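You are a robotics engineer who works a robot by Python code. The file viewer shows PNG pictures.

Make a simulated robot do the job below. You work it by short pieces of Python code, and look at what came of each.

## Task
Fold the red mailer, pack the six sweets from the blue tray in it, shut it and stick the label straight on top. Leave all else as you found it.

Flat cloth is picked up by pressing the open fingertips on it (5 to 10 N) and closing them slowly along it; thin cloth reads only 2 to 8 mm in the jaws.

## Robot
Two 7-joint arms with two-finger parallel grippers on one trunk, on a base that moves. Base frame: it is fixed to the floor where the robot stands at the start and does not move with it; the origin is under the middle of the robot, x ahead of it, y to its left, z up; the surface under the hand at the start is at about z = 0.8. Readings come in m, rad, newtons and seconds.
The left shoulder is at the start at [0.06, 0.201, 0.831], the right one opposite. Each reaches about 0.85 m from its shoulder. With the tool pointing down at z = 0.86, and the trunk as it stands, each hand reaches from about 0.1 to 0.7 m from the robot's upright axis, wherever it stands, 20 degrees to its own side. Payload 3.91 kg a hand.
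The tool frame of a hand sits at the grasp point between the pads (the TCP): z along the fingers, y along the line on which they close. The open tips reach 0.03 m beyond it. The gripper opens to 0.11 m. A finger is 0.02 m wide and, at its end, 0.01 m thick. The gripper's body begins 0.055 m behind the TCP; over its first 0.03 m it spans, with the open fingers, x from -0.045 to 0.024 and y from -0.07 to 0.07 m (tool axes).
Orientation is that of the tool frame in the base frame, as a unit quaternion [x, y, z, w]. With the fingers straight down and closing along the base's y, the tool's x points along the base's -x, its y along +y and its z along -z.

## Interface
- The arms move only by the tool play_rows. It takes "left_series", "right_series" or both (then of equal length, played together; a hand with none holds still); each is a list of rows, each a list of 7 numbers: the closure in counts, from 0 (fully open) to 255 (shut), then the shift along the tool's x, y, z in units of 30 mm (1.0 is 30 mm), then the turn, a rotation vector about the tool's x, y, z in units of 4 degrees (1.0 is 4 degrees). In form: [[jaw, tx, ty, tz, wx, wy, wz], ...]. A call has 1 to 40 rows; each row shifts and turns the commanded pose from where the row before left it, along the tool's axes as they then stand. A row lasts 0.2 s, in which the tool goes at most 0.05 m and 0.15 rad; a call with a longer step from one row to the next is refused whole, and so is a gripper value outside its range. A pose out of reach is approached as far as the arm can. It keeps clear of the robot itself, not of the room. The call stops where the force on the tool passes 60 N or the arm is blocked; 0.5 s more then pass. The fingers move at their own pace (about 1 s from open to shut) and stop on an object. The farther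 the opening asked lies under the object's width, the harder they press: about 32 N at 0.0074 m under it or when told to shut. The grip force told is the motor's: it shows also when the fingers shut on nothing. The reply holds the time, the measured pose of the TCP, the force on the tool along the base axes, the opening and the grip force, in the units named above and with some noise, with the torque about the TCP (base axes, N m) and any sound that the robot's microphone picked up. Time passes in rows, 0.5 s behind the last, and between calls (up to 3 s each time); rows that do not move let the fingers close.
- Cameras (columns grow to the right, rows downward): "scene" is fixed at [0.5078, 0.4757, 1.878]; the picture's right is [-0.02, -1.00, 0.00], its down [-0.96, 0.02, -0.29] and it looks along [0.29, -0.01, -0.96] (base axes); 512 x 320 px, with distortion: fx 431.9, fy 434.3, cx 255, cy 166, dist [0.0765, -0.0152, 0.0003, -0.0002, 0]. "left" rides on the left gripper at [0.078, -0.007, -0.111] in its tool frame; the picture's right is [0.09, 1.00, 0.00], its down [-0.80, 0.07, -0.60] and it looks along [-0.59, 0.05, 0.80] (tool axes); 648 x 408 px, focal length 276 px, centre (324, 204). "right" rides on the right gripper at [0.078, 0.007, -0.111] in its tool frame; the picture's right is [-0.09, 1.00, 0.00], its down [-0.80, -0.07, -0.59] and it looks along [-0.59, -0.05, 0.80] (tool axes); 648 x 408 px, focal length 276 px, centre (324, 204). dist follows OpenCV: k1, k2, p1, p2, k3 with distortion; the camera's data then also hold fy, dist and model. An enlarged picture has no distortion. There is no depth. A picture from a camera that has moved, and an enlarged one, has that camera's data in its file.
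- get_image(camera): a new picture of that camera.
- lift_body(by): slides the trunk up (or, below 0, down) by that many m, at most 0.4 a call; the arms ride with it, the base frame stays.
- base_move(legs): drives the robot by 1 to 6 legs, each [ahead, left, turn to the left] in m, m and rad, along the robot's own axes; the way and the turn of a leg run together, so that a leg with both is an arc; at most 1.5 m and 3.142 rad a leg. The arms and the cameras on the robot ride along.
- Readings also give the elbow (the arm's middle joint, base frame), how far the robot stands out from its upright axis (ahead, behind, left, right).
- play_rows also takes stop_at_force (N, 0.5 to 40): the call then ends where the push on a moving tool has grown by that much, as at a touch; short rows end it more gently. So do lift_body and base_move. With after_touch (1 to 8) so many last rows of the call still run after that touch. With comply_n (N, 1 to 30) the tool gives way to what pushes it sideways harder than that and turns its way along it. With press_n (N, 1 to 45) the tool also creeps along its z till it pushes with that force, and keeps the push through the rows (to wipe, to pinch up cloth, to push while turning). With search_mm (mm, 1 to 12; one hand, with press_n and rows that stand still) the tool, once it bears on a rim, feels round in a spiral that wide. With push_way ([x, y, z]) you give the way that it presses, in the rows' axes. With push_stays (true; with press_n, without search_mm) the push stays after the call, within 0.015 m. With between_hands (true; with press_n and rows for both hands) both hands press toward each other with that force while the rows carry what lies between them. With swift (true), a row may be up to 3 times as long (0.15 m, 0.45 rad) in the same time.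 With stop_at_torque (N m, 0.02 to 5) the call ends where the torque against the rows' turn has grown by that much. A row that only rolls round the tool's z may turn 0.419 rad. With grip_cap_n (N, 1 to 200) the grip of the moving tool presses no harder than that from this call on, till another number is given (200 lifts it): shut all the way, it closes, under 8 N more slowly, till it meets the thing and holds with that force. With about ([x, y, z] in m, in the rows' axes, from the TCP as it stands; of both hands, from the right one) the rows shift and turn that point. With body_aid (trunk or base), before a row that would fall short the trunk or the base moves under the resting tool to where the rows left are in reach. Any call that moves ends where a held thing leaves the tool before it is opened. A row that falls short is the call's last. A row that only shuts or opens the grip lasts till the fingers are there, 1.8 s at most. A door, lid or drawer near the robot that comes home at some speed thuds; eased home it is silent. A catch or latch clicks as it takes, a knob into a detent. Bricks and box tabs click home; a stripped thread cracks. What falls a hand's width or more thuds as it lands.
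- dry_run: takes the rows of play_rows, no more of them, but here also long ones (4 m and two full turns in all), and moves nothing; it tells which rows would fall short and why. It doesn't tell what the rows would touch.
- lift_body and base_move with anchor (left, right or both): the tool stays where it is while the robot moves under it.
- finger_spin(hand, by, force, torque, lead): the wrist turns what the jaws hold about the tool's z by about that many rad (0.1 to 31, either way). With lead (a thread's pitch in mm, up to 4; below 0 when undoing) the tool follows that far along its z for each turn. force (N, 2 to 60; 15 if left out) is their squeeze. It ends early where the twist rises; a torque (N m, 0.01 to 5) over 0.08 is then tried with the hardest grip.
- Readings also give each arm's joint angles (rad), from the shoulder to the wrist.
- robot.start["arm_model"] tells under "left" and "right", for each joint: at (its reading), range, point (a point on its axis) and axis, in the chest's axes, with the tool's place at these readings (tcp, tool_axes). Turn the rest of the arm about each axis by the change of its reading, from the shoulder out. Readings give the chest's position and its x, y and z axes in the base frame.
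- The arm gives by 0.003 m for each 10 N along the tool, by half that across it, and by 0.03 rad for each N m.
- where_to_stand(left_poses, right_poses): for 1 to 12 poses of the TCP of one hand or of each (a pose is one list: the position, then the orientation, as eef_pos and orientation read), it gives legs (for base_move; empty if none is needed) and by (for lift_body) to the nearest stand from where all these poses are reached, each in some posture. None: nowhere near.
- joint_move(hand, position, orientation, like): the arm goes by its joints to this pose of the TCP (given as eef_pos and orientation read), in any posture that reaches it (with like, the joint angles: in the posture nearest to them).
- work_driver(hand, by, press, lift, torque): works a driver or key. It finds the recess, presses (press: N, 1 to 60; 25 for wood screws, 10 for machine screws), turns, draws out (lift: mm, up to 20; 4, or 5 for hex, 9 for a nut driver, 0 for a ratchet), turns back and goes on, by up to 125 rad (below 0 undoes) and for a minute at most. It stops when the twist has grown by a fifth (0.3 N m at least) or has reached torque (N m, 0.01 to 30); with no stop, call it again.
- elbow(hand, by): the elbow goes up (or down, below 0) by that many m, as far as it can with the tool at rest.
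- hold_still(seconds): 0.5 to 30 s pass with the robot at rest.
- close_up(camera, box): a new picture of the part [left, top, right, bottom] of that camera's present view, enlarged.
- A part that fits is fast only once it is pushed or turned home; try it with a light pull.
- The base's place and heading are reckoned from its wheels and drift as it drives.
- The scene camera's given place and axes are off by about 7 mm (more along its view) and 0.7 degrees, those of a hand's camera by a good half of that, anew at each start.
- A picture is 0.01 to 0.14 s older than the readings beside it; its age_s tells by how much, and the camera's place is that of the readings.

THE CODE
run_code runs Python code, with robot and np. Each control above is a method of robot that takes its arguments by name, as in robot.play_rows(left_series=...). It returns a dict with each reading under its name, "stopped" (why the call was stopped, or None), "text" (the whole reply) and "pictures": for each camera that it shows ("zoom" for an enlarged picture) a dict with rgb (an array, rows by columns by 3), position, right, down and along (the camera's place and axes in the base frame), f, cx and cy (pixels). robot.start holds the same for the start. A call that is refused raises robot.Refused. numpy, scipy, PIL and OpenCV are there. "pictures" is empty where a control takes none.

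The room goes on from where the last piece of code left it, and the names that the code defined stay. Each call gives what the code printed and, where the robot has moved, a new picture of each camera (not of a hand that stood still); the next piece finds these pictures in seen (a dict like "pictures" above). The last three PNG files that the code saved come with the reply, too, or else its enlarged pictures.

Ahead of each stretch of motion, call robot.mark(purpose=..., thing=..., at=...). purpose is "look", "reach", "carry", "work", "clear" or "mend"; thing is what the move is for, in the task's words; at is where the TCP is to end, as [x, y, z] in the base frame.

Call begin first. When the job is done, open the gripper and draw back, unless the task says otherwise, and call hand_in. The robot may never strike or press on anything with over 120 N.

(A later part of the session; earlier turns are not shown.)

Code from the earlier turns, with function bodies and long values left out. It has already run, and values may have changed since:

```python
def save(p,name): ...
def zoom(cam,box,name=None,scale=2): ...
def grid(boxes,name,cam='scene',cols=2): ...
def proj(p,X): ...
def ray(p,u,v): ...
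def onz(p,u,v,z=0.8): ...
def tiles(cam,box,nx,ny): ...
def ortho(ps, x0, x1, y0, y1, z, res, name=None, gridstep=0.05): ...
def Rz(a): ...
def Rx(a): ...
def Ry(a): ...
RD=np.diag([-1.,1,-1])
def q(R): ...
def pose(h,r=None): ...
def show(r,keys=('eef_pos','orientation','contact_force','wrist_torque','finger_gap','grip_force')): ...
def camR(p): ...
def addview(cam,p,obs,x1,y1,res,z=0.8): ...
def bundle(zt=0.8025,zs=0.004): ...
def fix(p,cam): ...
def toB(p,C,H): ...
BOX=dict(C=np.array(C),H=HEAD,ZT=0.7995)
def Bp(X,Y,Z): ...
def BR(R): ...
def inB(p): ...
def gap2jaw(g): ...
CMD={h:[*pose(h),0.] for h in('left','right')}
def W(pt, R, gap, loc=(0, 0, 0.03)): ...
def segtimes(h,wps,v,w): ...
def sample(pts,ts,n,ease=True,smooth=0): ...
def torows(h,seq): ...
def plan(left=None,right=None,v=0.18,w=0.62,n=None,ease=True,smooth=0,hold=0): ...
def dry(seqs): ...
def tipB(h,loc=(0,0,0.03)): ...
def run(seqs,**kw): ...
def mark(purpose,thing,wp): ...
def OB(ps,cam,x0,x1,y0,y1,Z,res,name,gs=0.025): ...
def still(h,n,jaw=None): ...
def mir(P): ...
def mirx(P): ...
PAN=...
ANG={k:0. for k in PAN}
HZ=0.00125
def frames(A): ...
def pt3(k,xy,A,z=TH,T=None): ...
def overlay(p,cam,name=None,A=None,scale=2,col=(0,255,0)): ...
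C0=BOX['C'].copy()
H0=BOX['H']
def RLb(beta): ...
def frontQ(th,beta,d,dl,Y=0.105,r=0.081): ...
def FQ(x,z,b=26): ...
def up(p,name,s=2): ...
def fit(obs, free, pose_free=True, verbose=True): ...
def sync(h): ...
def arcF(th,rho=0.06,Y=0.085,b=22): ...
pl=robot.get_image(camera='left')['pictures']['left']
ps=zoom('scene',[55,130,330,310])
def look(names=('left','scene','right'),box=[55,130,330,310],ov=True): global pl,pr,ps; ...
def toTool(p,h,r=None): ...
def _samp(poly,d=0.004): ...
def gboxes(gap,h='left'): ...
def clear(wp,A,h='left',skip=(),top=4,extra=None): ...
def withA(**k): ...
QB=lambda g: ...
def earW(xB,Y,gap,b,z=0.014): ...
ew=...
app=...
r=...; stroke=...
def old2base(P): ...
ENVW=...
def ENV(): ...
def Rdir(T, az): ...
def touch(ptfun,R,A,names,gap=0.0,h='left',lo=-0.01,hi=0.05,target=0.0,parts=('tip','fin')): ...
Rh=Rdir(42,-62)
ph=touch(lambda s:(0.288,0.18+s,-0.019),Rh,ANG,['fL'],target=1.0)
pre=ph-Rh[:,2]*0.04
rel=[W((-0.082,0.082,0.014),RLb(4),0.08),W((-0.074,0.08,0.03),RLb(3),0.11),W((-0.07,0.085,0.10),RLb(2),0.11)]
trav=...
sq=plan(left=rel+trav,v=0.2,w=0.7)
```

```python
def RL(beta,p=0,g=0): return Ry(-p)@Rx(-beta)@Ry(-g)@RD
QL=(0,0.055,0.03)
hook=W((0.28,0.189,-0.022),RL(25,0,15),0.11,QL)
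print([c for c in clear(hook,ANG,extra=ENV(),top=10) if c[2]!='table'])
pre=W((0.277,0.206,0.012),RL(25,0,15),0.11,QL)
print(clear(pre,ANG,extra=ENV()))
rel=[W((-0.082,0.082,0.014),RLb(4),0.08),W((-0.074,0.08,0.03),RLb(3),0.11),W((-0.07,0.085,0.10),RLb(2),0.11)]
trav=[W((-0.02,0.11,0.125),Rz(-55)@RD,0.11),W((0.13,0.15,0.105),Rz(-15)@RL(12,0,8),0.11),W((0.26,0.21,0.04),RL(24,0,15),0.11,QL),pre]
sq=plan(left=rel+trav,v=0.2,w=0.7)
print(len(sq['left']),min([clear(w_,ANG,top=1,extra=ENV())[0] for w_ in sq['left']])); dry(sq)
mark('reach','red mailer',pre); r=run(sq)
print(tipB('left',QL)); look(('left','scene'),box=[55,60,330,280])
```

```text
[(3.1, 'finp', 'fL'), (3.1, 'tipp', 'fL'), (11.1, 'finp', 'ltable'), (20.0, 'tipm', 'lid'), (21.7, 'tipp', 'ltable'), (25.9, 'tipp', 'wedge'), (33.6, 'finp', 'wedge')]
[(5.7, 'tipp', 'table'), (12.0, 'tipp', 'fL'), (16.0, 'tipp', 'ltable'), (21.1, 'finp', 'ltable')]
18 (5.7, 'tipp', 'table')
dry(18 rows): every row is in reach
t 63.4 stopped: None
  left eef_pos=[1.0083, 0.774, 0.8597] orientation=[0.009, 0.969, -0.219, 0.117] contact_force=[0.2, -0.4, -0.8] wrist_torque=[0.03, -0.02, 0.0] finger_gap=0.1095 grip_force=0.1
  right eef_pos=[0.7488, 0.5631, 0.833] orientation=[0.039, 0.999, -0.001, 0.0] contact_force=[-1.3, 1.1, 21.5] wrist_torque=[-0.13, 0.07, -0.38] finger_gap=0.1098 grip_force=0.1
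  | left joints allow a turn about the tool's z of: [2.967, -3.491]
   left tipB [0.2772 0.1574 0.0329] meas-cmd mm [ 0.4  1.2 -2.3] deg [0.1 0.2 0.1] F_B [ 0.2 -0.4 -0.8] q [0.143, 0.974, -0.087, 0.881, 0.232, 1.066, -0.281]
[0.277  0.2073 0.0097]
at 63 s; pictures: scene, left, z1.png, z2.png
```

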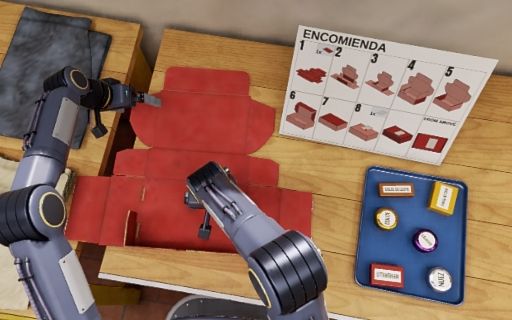

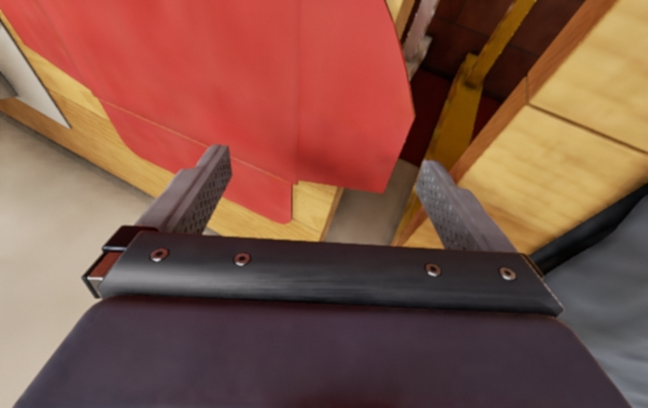

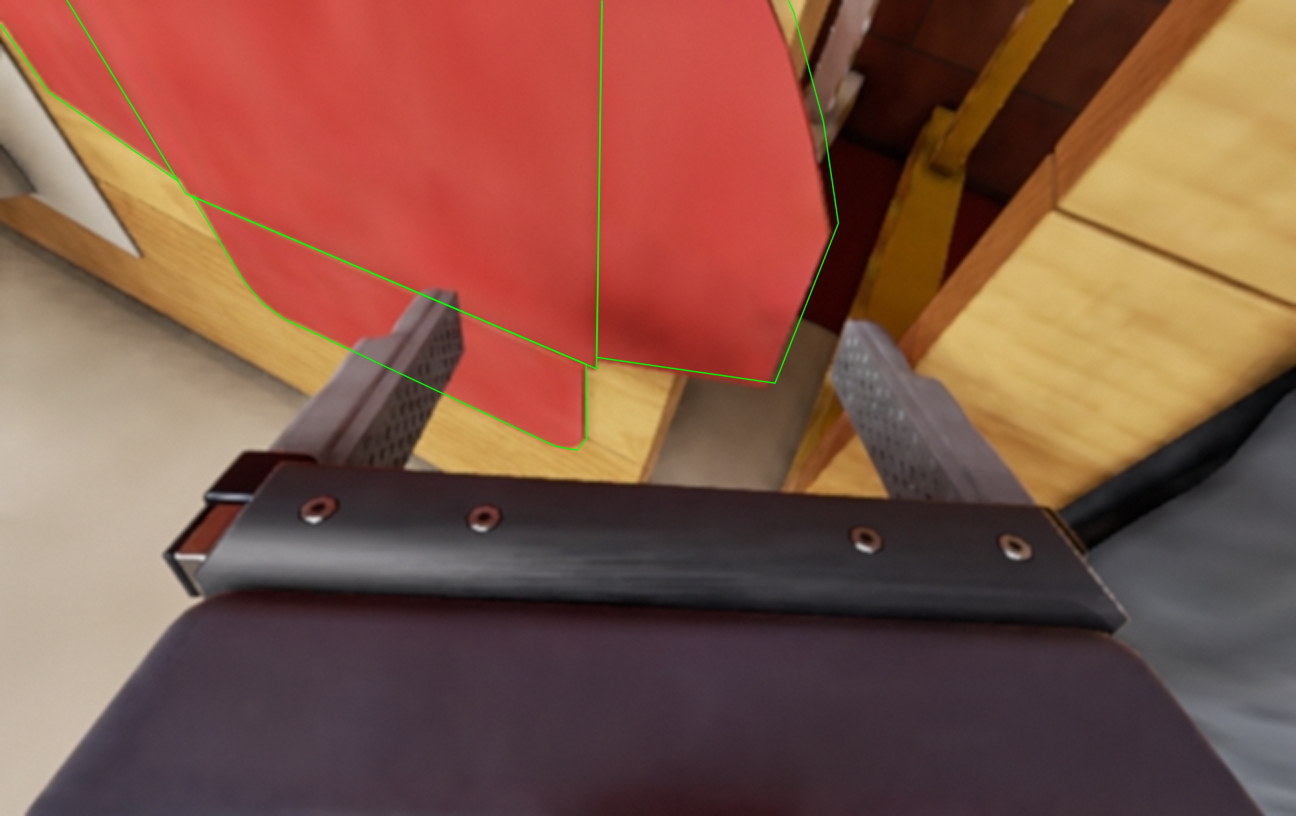

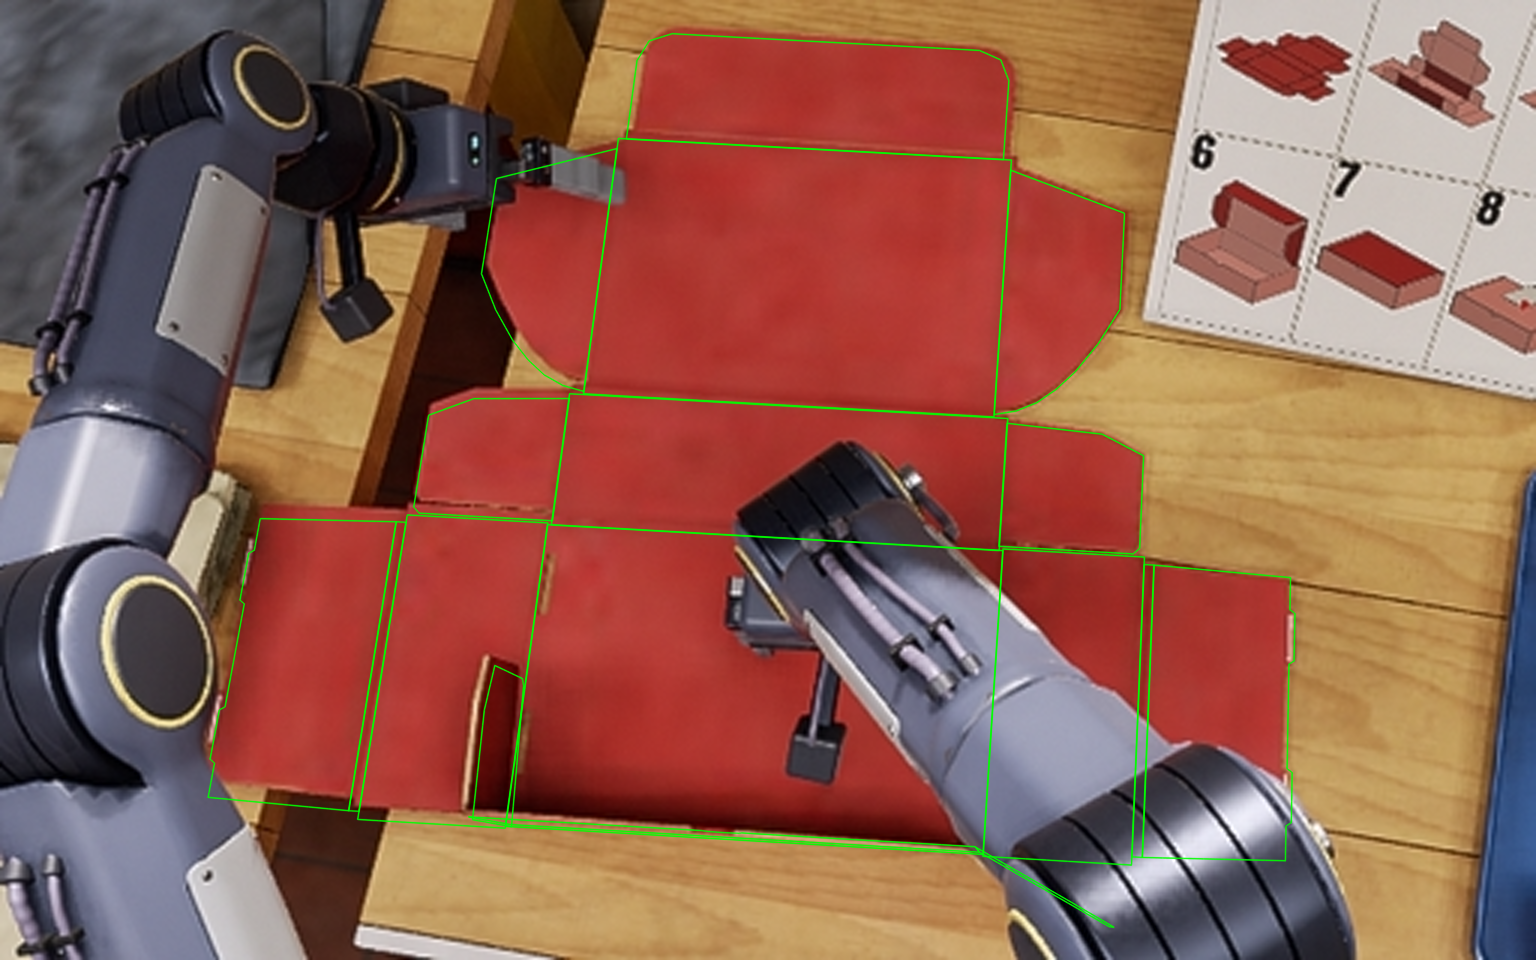

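```python
fit([(pl,'left','fL',(0.243,0.195),(829,231),2),(pl,'left','fL',(0.307,0.195),(768,384),2),
(ps,'scene','iL',(0.0812,0.3016),(262,506),3),(ps,'scene','eBL',(0.1505,0.2132),(431,405),3),(ps,'scene','iR',(0.0812,-0.3016),(1291,578),3),(ps,'scene','lid',(0.339,-0.123),(1017,157),3),(ps,'scene','eFL',(-0.1505,0.2132),(486,657),3,0.00125),(ps,'scene','front',(-0.1683,0.1313),(467,808),3,0.00125)],['front','eFL'])
sync('left')
def lidQ(th,beta,d,dl,r=0.19):
    t=np.radians(th); R=RL(beta,0.55*th,15*max(0,1-th/40))
    E=np.array([0.0875+r*np.cos(t),0.195,r*np.sin(t)])
    return W(E+d*R[:,2]-dl*R[:,1],R,0.11,QL)
hk=[W((0.274,0.201,-0.003),RL(25,0,15),0.11,QL),lidQ(0,25,0.025,-0.003)]
lift=[lidQ(1,26,0.026,0.001),lidQ(5,29,0.027,0.003),lidQ(12,34,0.028,0.003),lidQ(21,39,0.029,0.003),lidQ(32,43,0.03,0.002),lidQ(44,45,0.03,0.001),lidQ(56,46,0.03,0.001),lidQ(68,47,0.03,0.001),lidQ(78,48,0.03,0.001)]
for th,w_ in zip((0,0,1,5,12,21,32,44,56,68,78),hk+lift): print(th,[c for c in clear(w_,withA(back=th),extra=ENV(),top=7) if c[2]!='table'][:4])
s1=plan(left=hk,n=4,ease=False)
mark('reach','red mailer',hk[-1]); r=run(s1)
s2=plan(left=lift,v=0.13,w=0.5,hold=2); dry(s2)
if np.linalg.norm(r['left_contact_force'])<2.5:
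    mark('work','red mailer',lift[-1]); r=run(s2)
ANG['back']=76; look(('left','scene'),box=[55,60,330,280])
```

```text
shift mm [2.7 0.3] dH -0.58 {'front': np.float64(86.8), 'eFL': np.float64(85.5)} res mm [-1.1  1.3 -1.3  1.6  0.   1.6  0.   1.3 -0.3 -0.1 -0.8  0.5 -0.  -0.5
 -0.3  0.3]
{'C': array([0.7289704 , 0.62648636]), 'H': np.float64(-5.109831896785894), 'ZT': 0.8005}
0 [(6.0, 'tipp', 'fL'), (11.9, 'finp', 'ltable'), (16.2, 'tipp', 'ltable'), (17.2, 'finp', 'fL')]
0 [(2.3, 'finp', 'fL'), (2.7, 'tipp', 'fL'), (13.4, 'finp', 'ltable'), (18.9, 'tipm', 'lid')]
1 [(-1.7, 'finp', 'fL'), (1.7, 'tipp', 'fL'), (18.3, 'tipp', 'wedge'), (18.6, 'finp', 'ltable')]
5 [(-3.8, 'finp', 'fL'), (1.4, 'tipp', 'fL'), (15.1, 'tipp', 'wedge'), (26.2, 'finp', 'ltable')]
12 [(-4.0, 'finp', 'fL'), (2.8, 'tipp', 'fL'), (20.2, 'tipp', 'wedge'), (36.7, 'tipm', 'lid')]
21 [(-4.3, 'finp', 'fL'), (3.1, 'tipp', 'fL'), (42.6, 'tipp', 'wedge'), (44.5, 'tipm', 'lid')]
32 [(-3.7, 'finp', 'fL'), (2.4, 'tipp', 'fL'), (48.2, 'tipm', 'lid'), (48.9, 'sldp', 'fL')]
44 [(-3.8, 'finp', 'fL'), (1.8, 'tipp', 'fL'), (45.9, 'body', 'fL'), (45.9, 'sldp', 'fL')]
56 [(-4.5, 'finp', 'fL'), (0.9, 'tipp', 'fL'), (44.3, 'body', 'fL'), (44.4, 'sldp', 'fL')]
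68 [(-5.1, 'finp', 'fL'), (0.0, 'tipp', 'fL'), (42.8, 'body', 'fL'), (43.1, 'sldp', 'fL')]
78 [(-5.6, 'finp', 'fL'), (-0.7, 'tipp', 'fL'), (41.8, 'body', 'fL'), (42.3, 'sldp', 'fL')]
t 64.6 stopped: None
  left eef_pos=[1.0174, 0.7517, 0.8279] orientation=[0.015, 0.968, -0.219, 0.119] contact_force=[0.3, 0.7, 0.4] wrist_torque=[-0.01, -0.02, 0.03] finger_gap=0.1095 grip_force=0.1
  right eef_pos=[0.7488, 0.5631, 0.833] orientation=[0.039, 0.999, -0.001, -0.001] contact_force=[-1.4, 0.2, 19.9] wrist_torque=[-0.19, 0.06, -0.35] finger_gap=0.1098 grip_force=0.0
  | left joints allow a turn about the tool's z of: [2.967, -3.491]
   left tipB [0.284  0.1382 0.0011] meas-cmd mm [-0.   0.5  1. ] deg [ 0.1 -0.1  0. ] F_B [0.2 0.7 0.4] q [0.127, 1.049, -0.079, 0.86, 0.232, 1.005, -0.281]
dry(14 rows): every row is in reach
t 67.5 stopped: None
  left eef_pos=[0.8411, 0.7766, 1.0193] orientation=[0.185, 0.842, -0.395, 0.317] contact_force=[1.1, 0.5, 0.3] wrist_torque=[-0.03, 0.0, 0.02] finger_gap=0.1095 grip_force=0.0
  right eef_pos=[0.7488, 0.5631, 0.833] orientation=[0.039, 0.999, -0.001, -0.001] contact_force=[-2.1, -0.2, 21.2] wrist_torque=[-0.15, 0.08, -0.36] finger_gap=0.1098 grip_force=0.1
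  | left_mean force: [-0.4, -0.3, -0.15]
  | right_mean force: [-1.29, -0.2, 21.47]
  | left joints allow a turn about the tool's z of: [3.142, -4.189]
   left tipB [0.112  0.1372 0.2042] meas-cmd mm [-0.2  2.   2.5] deg [-0.3  0.1  0.1] F_B [1.1 0.6 0.3] q [0.634, 0.328, 0.354, 1.667, 0.735, 0.995, -1.143]
at 68 s; pictures: scene, left, z1.png, z2.png
```

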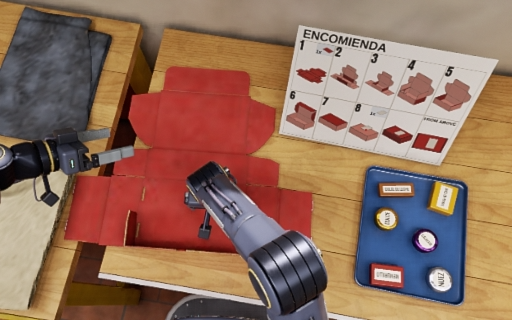

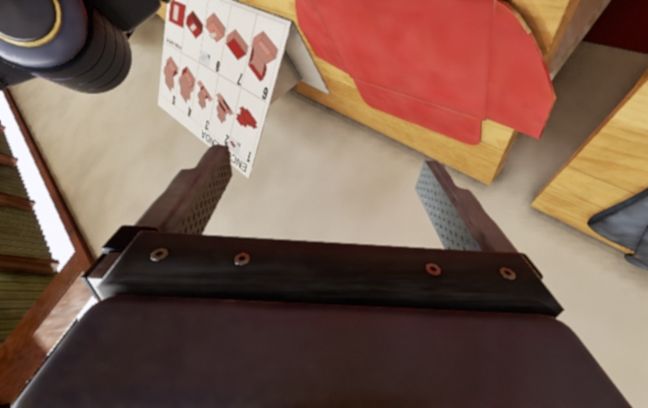

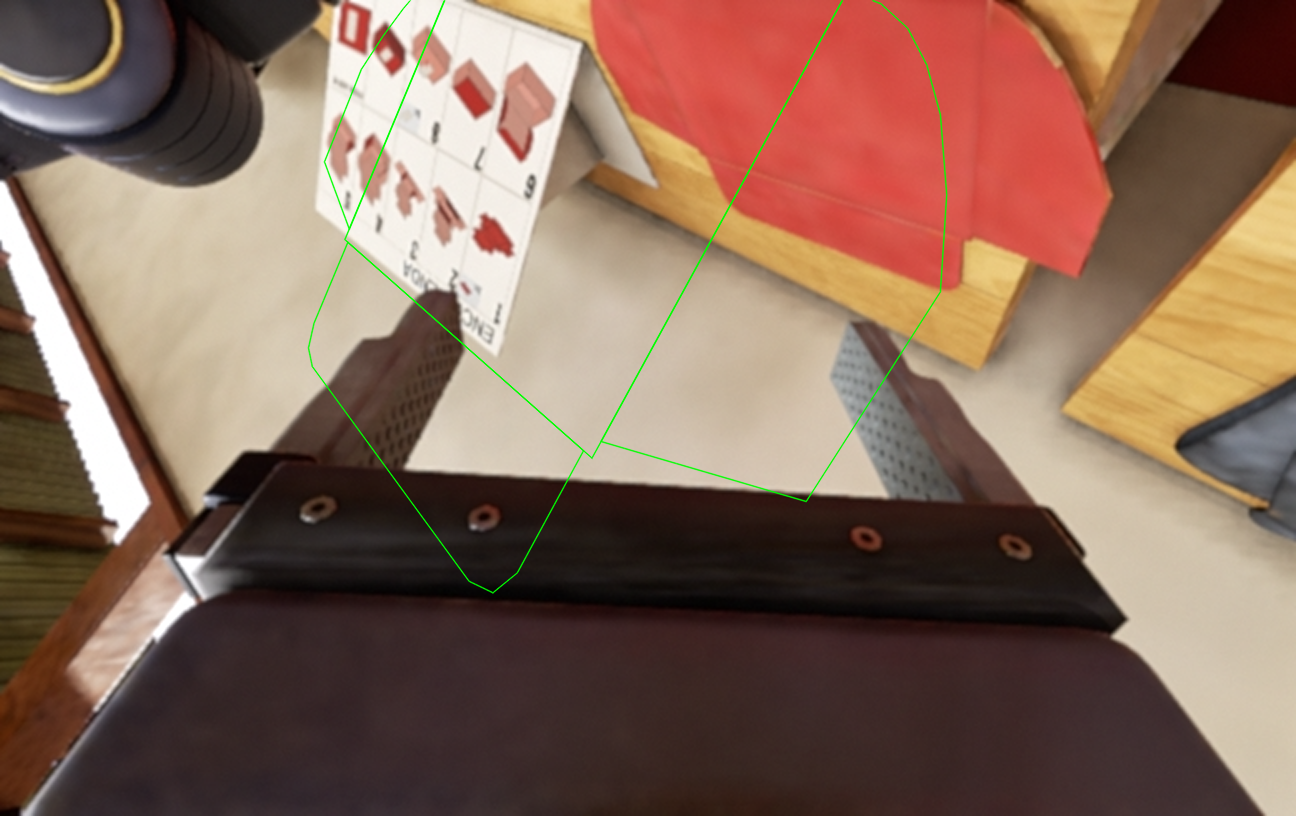

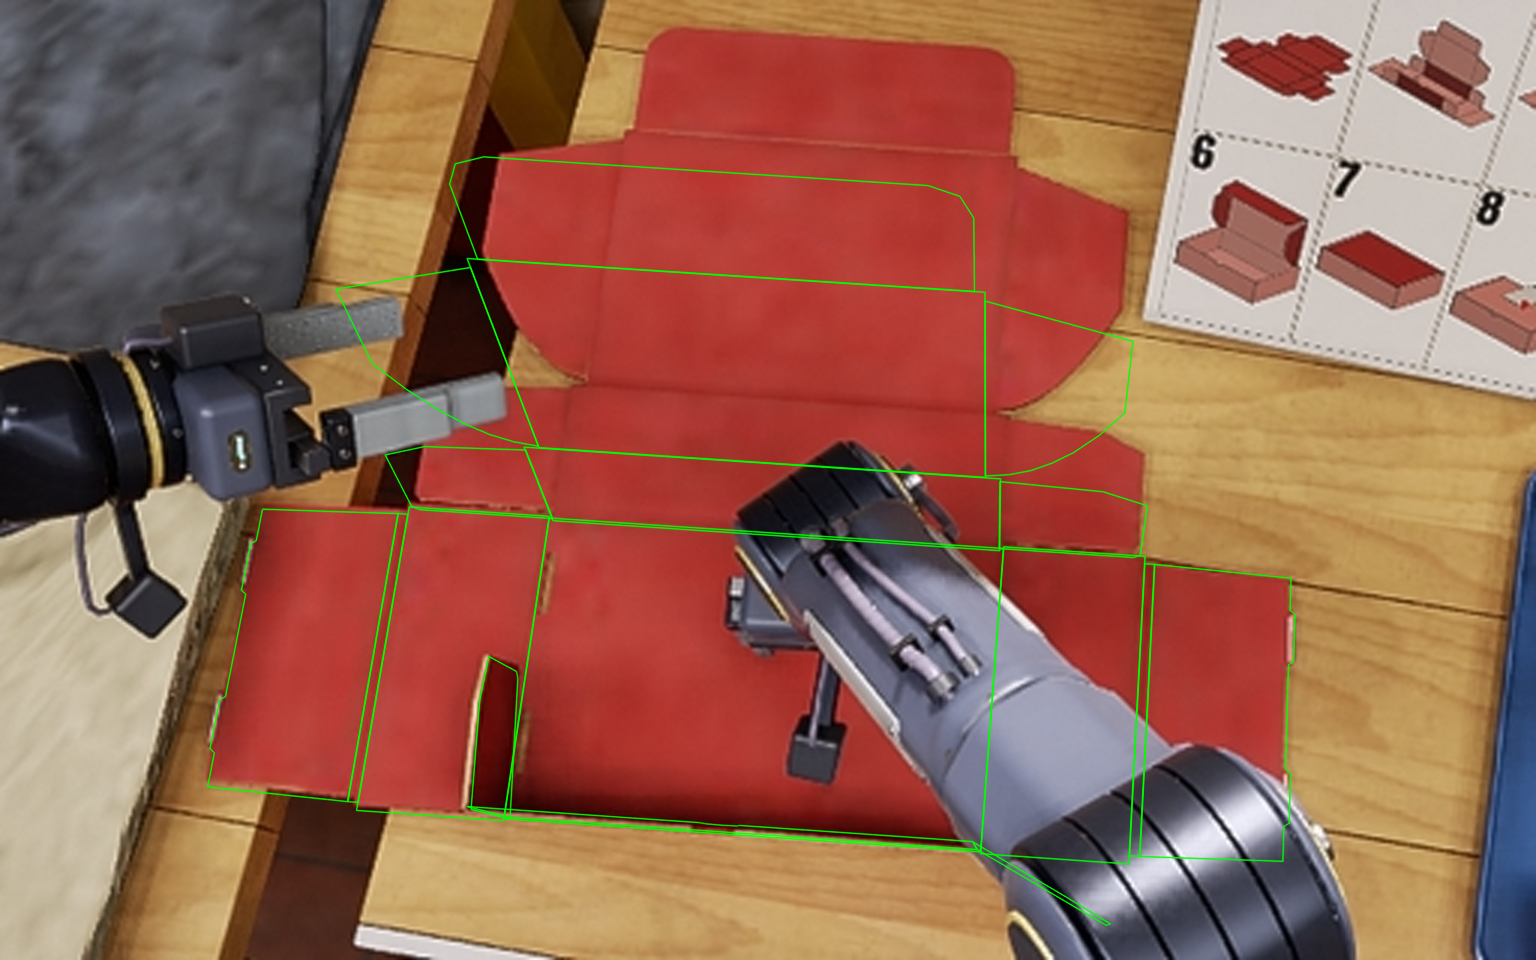

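```python
ANG['back']=3; ANG['lid']=-4; ANG['fL']=20
ps=zoom('scene',[115,55,235,175]); up(ps,'z2.png',3)
pz=zoom('left',[400,0,620,160]); up(pz,'z1.png',2)
ps2=zoom('scene',[200,55,320,200]); up(ps2,'z3.png',3)
```

```text
at 68 s; pictures: z2.png, z1.png, z3.png
```

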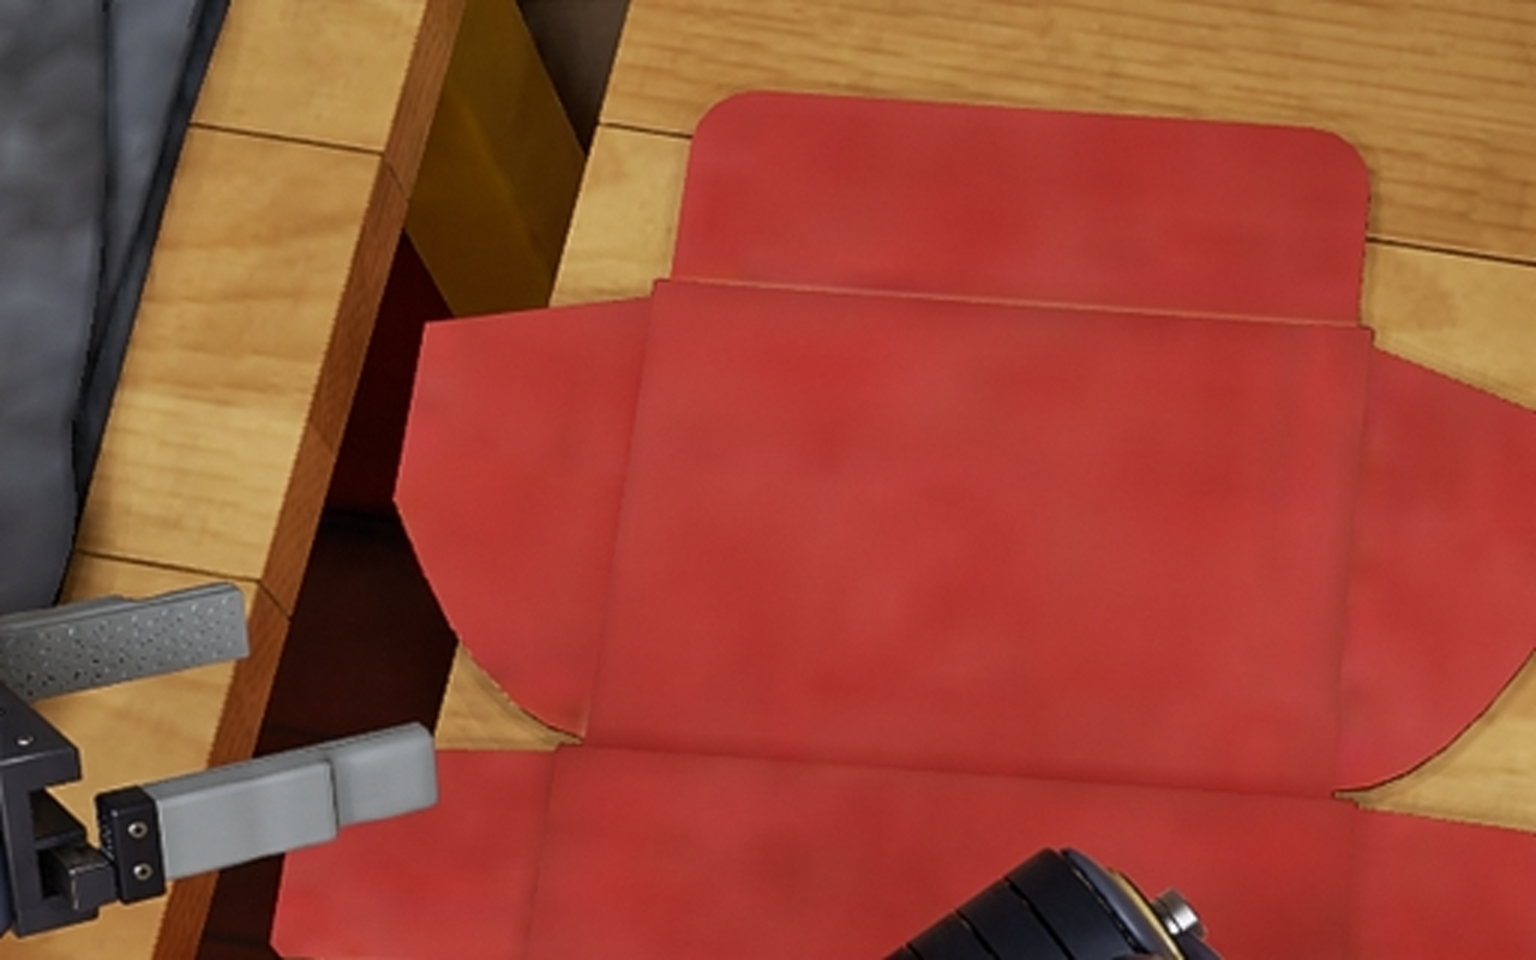

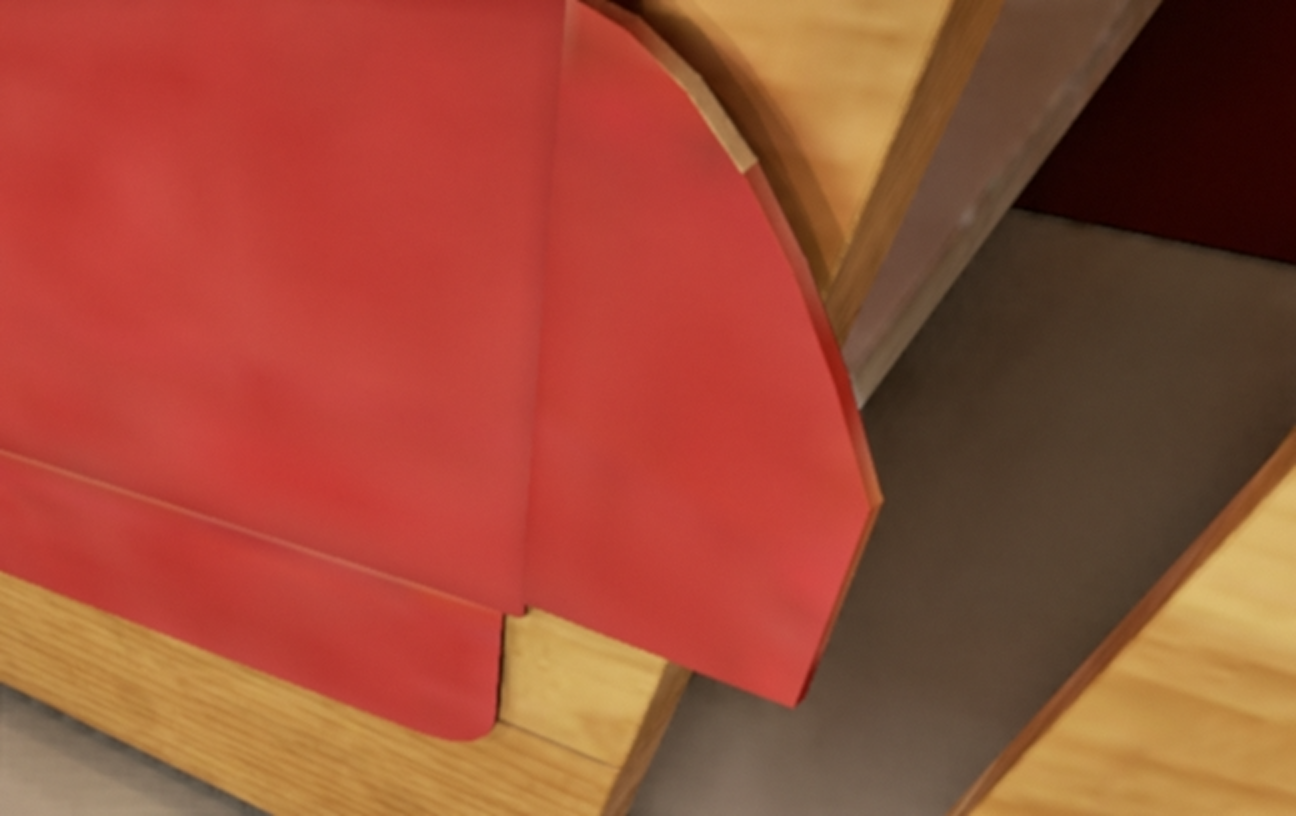

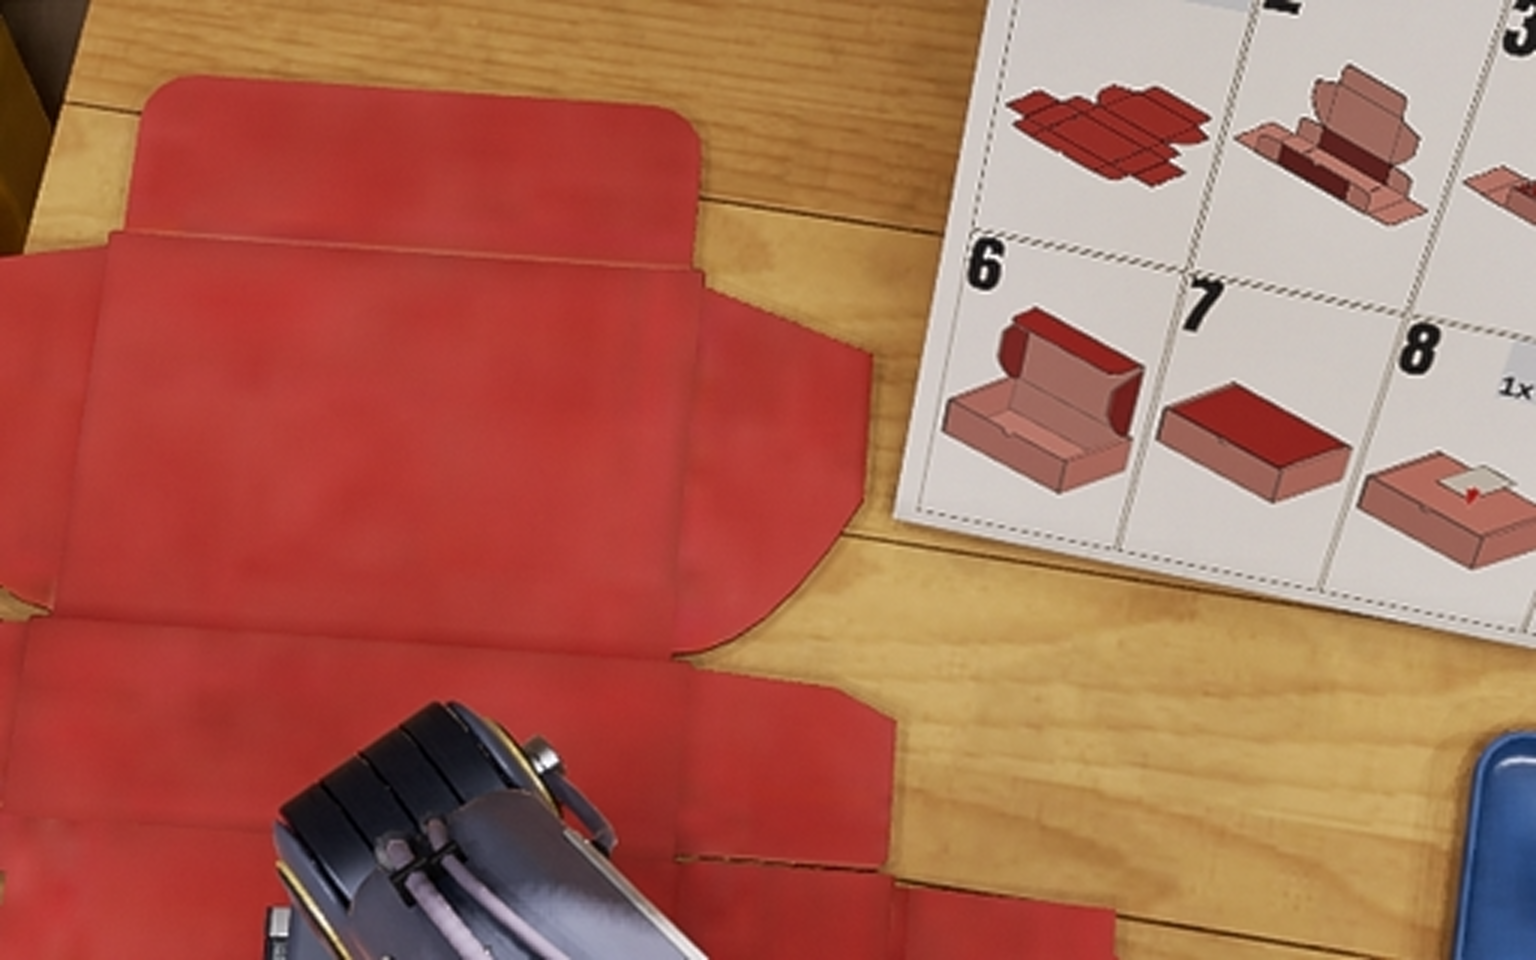

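```python
fit([(pz,'left','fL',(0.243,0.195),(872,504),2),(pz,'left','fL',(0.307,0.195),(795,708),2),(pz,'left','lid',(0.339,0.123),(522,614),2),
(ps,'scene','fL',(0.243,0.195),(395,499),3),(ps,'scene','fL',(0.307,0.195),(426,323),3),(ps,'scene','lid',(0.339,0.123),(655,280),3),(ps,'scene','lid',(0.339,-0.123),(1373,329),3),(ps,'scene','back',(0.169,0.1313),(558,744),3),(ps,'scene','back',(0.169,-0.1313),(1360,801),3),
(ps2,'scene','iR',(0.0812,-0.3016),(1116,909),3),(ps2,'scene','oR',(0.0885,-0.2162),(895,875),3),(ps2,'scene','fR',(0.307,-0.195),(873,354),3)],['back','lid','fL'])
```

```text
shift mm [1.7 1. ] dH -0.31 {'back': np.float64(-1.1), 'lid': np.float64(0.8), 'fL': np.float64(16.1)} res mm [-0.2  0.1 -0.4 -0.8 -0.8  0.3 -0.   0.  -0.   0.3  0.1  0.1 -0.6  0.3
  0.1 -0.2 -1.  -0.2 -0.2 -0.5 -0.  -0.6 -0.1  0.6]
{'C': array([0.73067838, 0.62748328]), 'H': np.float64(-5.417298772043871), 'ZT': 0.8005}
at 68 s; pictures: none, as the robot has not moved
```

```python
ANG['back']=0; ANG['lid']=0; ANG['fL']=16
def flapW(back,lid,fl,g,gap,Xg=0.262,wg=0.05,dz=0.0):
    A=withA(back=back,lid=lid,fL=fl); R,t=frames(A)['fL']
    return W(R@np.array([Xg,0.123+wg,HZ])+t+[0,0,dz],R@RL(90,0,g),gap,(0,0,0)),A
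Rg=RL(45,0,20)
def QLg(g): return (0,g/2,0.03)
app=[W((0.2,0.215,0.10),RL(46,15,15),0.06,QLg(0.06)),W((0.268,0.222,0.04),Rg,0.042,QLg(0.042)),W((0.272,0.2,0.006),Rg,0.042,QLg(0.042))]
ins=[W((0.272,0.183,0.008),Rg,0.038,QLg(0.038)),W((0.272,0.162,0.014),Rg,0.024,QLg(0.024)),flapW(0,0,45,20,0.007,wg=0.052)[0]]
for w_,f in zip(app+ins,(16,16,16,24,36,45)): print(f,[c for c in clear(w_,withA(fL=f),extra=ENV(),top=12) if c[2]!='table' or c[0]>0][:5])
S1=[(0,1,45,20),(4,3,42,20),(11,5,35,18),(20,6,26,15),(32,6,16,10),(45,6,8,4),(58,6,2,-2),(70,6,-3,-7),(76,6,-5,-10)]
S2=[(84,9,-6,-10,0.002),(96,11,-7,-10,0.002),(110,10,-8,-10,0.001),(124,8,-9,-10,0),(137,6,-10,-10,0),(146,4,-10,-10,0),(152,2,-10,-10,0)]
st1=[];st2=[]
for b,l,f,g in S1:
    w_,A=flapW(b,l,f,g,0.007); st1.append(w_); print(b,[c for c in clear(w_,A,extra=ENV(),skip=['fL'],top=3)])
for b,l,f,g,dz in S2:
    w_,A=flapW(b,l,f,g,0.0,dz=dz); st2.append(w_); print(b,[c for c in clear(w_,A,extra=ENV(),skip=['fL'],top=3)])
sync('left')
dry({'left':app+ins+st1+st2})
```

```text
16 [(84.4, 'tipp', 'fL'), (87.0, 'body', 'jeans'), (88.1, 'body', 'shirt'), (89.2, 'tipp', 'table'), (90.2, 'tipp', 'ltable')]
16 [(30.3, 'body', 'jeans'), (30.5, 'tipp', 'ltable'), (30.8, 'tipp', 'table'), (31.0, 'tipp', 'fL'), (39.3, 'finp', 'ltable')]
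16 [(6.5, 'finp', 'table'), (11.1, 'finp', 'ltable'), (13.6, 'body', 'jeans'), (14.9, 'tipp', 'fL'), (16.5, 'tipp', 'ltable')]
24 [(8.5, 'finp', 'table'), (10.6, 'finp', 'fL'), (10.6, 'tipp', 'fL'), (14.9, 'tipm', 'fL'), (16.9, 'tipp', 'wedge')]
36 [(4.5, 'tipp', 'wedge'), (4.8, 'tipp', 'table'), (6.0, 'finp', 'fL'), (7.9, 'tipp', 'fL'), (9.4, 'tipm', 'fL')]
45 [(2.2, 'finm', 'fL'), (2.2, 'finp', 'fL'), (2.2, 'tipm', 'fL'), (2.2, 'tipp', 'fL'), (6.4, 'tipp', 'table')]
0 [(6.6, 'tipp', 'table'), (15.0, 'finp', 'wedge'), (15.2, 'tipp', 'wedge')]
4 [(17.8, 'tipm', 'lid'), (17.8, 'tipp', 'lid'), (20.9, 'tipp', 'table')]
11 [(17.8, 'tipm', 'lid'), (17.8, 'tipp', 'lid'), (32.9, 'body', 'ltable')]
20 [(17.8, 'tipm', 'lid'), (17.8, 'tipp', 'lid'), (29.6, 'body', 'jeans')]
32 [(18.0, 'tipm', 'lid'), (18.0, 'tipp', 'lid'), (21.9, 'cam', 'shirt')]
45 [(18.5, 'tipm', 'lid'), (18.5, 'tipp', 'lid'), (20.0, 'cam', 'shirt')]
58 [(18.8, 'tipm', 'lid'), (18.8, 'tipp', 'lid'), (32.9, 'cam', 'shirt')]
70 [(18.2, 'tipm', 'lid'), (18.2, 'tipp', 'lid'), (39.6, 'finm', 'lid')]
76 [(18.0, 'tipm', 'lid'), (18.0, 'tipp', 'lid'), (39.0, 'finm', 'lid')]
84 [(17.7, 'tipm', 'lid'), (17.7, 'tipp', 'lid'), (38.9, 'finm', 'lid')]
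96 [(17.7, 'tipm', 'lid'), (17.7, 'tipp', 'lid'), (38.9, 'finm', 'lid')]
110 [(17.7, 'tipm', 'lid'), (17.7, 'tipp', 'lid'), (39.0, 'finm', 'lid')]
124 [(17.6, 'tipm', 'lid'), (17.6, 'tipp', 'lid'), (38.9, 'finm', 'lid')]
137 [(17.6, 'tipm', 'lid'), (17.6, 'tipp', 'lid'), (21.9, 'tipm', 'eFL')]
146 [(11.0, 'tipm', 'eFL'), (13.1, 'tipp', 'eFL'), (17.6, 'tipm', 'lid')]
152 [(8.6, 'tipm', 'eFL'), (8.6, 'tipp', 'eFL'), (17.6, 'tipm', 'lid')]
dry(22 rows): every row is in reach
at 68 s; pictures: scene
```

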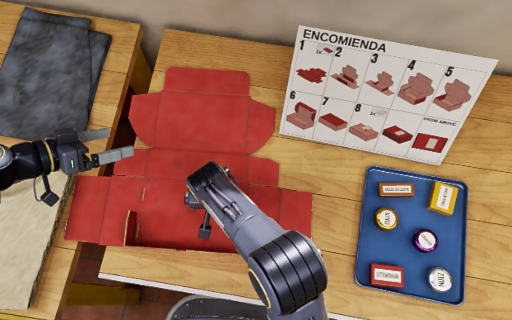

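```python
def lead(seqs,k=1):
    for h,s in seqs.items():
        J=[x[2] for x in s]; J=J[k:]+[J[-1]]*k; seqs[h]=[(a[0],a[1],j) for a,j in zip(s,J)]
    return seqs
app[0]=W((0.2,0.215,0.10),RL(46,15,15),0.042,QLg(0.042))
s1=lead(plan(left=app,v=0.17),2)
mark('mend','red mailer',ins[-1]); r=run(s1)
if abs(r['left_finger_gap']-0.042)<0.004 and np.linalg.norm(r['left_contact_force'])<2:
    r=run(lead(plan(left=ins,n=7,ease=False),1))
ANG['fL']=45; look(('left','scene'),box=[55,60,330,280])
```

```text
t 69.9 stopped: None
  left eef_pos=[1.011, 0.8052, 0.8402] orientation=[-0.02, 0.912, -0.384, 0.145] contact_force=[0.6, 0.4, -0.2] wrist_torque=[0.02, -0.03, 0.03] finger_gap=0.0418 grip_force=0.1
  right eef_pos=[0.7488, 0.5631, 0.833] orientation=[0.037, 0.999, 0.0, 0.0] contact_force=[-1.0, 1.0, 21.4] wrist_torque=[-0.2, 0.1, -0.35] finger_gap=0.1098 grip_force=0.1
  | left joints allow a turn about the tool's z of: [2.793, -3.665]
   left tipB [0.2726 0.1834 0.0198] meas-cmd mm [ 0.4 -1.7 -1.1] deg [ 0.1 -0.4 -0.2] F_B [ 0.6  0.5 -0.2] q [0.389, 1.061, 0.094, 0.813, 0.478, 1.134, -0.489]
t 71.8 stopped: None
  left eef_pos=[1.0063, 0.7615, 0.838] orientation=[-0.021, 0.912, -0.384, 0.143] contact_force=[-0.6, 2.4, 0.1] wrist_torque=[-0.04, -0.03, -0.02] finger_gap=0.007 grip_force=1.0
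  right eef_pos=[0.7488, 0.563, 0.833] orientation=[0.037, 0.999, 0.001, -0.001] contact_force=[-1.7, -0.2, 21.0] wrist_torque=[-0.2, 0.08, -0.34] finger_gap=0.1098 grip_force=0.1
  | left joints allow a turn about the tool's z of: [2.967, -3.665]
   left tipB [0.272  0.1395 0.0176] meas-cmd mm [-0.3 -0.3 -0.5] deg [ 0.  -0.2 -0.2] F_B [-0.8  2.3  0.1] q [0.333, 1.035, 0.106, 0.929, 0.487, 1.025, -0.473]
at 72 s; pictures: scene, left, z1.png, z2.png
```

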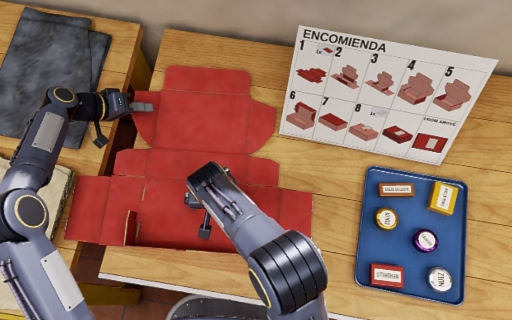

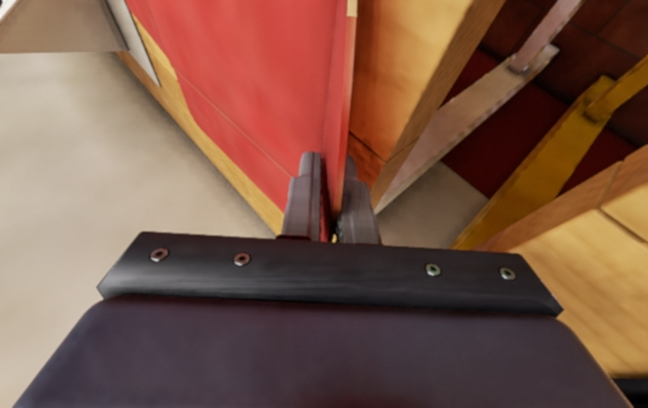

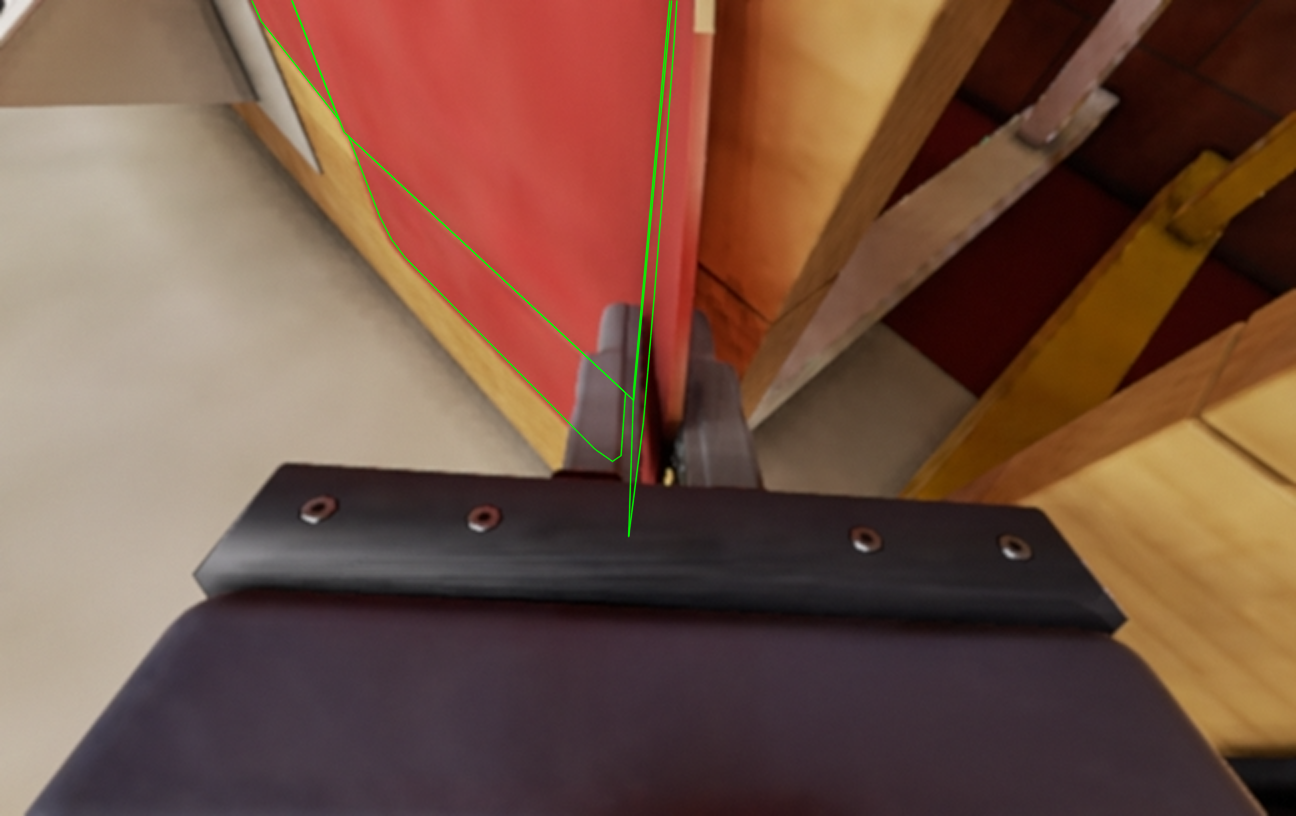

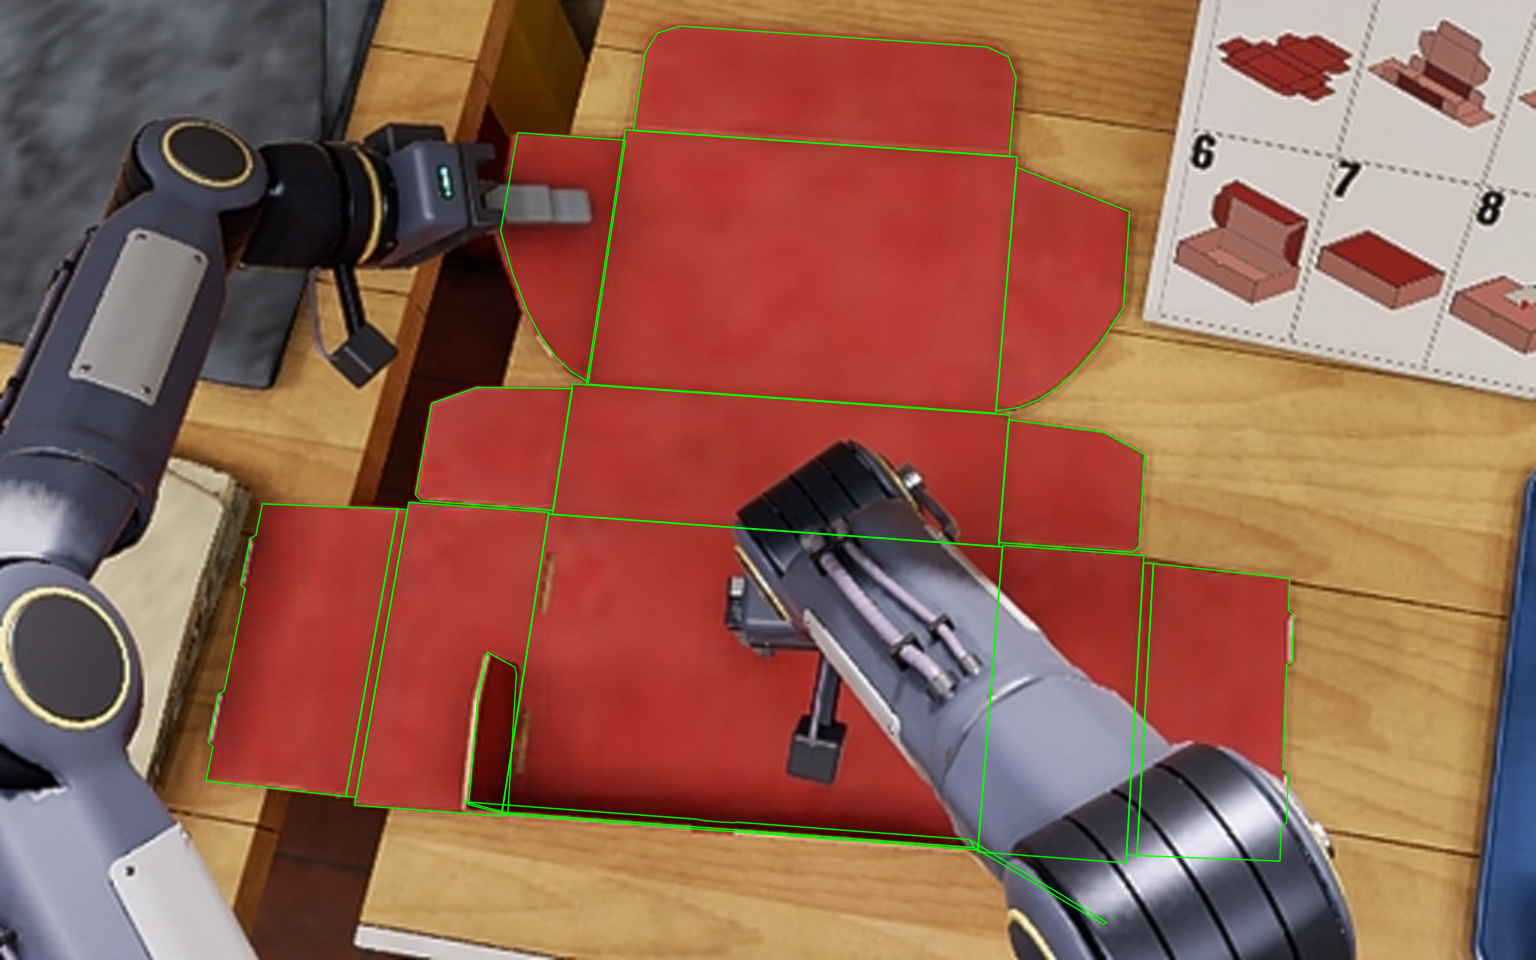

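```python
mark('work','red mailer',st1[-1])
r=run(plan(left=st1,v=0.11,w=0.55,hold=3))
ANG.update(back=76,lid=6,fL=-5); look(('left','scene'),box=[55,60,330,280])
```

```text
t 75.8 stopped: None
  left eef_pos=[0.8712, 0.7873, 0.9727] orientation=[0.556, 0.521, -0.53, 0.372] contact_force=[0.9, -0.2, 0.1] wrist_torque=[-0.04, 0.04, 0.14] finger_gap=0.0078 grip_force=2.5
  right eef_pos=[0.7489, 0.563, 0.833] orientation=[0.037, 0.999, 0.001, -0.001] contact_force=[-1.9, 0.4, 21.7] wrist_torque=[-0.19, 0.08, -0.34] finger_gap=0.1098 grip_force=0.1
  | left_mean force: [1.56, 0.41, 0.66]
  | right_mean force: [-1.66, 0.2, 21.93]
  | left joints allow a turn about the tool's z of: [1.92, -5.061]
   left tipB [0.1215 0.1429 0.1674] meas-cmd mm [ 0.2 -0.5  0.4] deg [ 0.1 -0.  -0. ] F_B [ 0.9 -0.1  0.1] q [0.688, 0.976, 0.611, 0.988, 0.473, 1.726, -1.766]
at 76 s; pictures: scene, left, z1.png, z2.png
```

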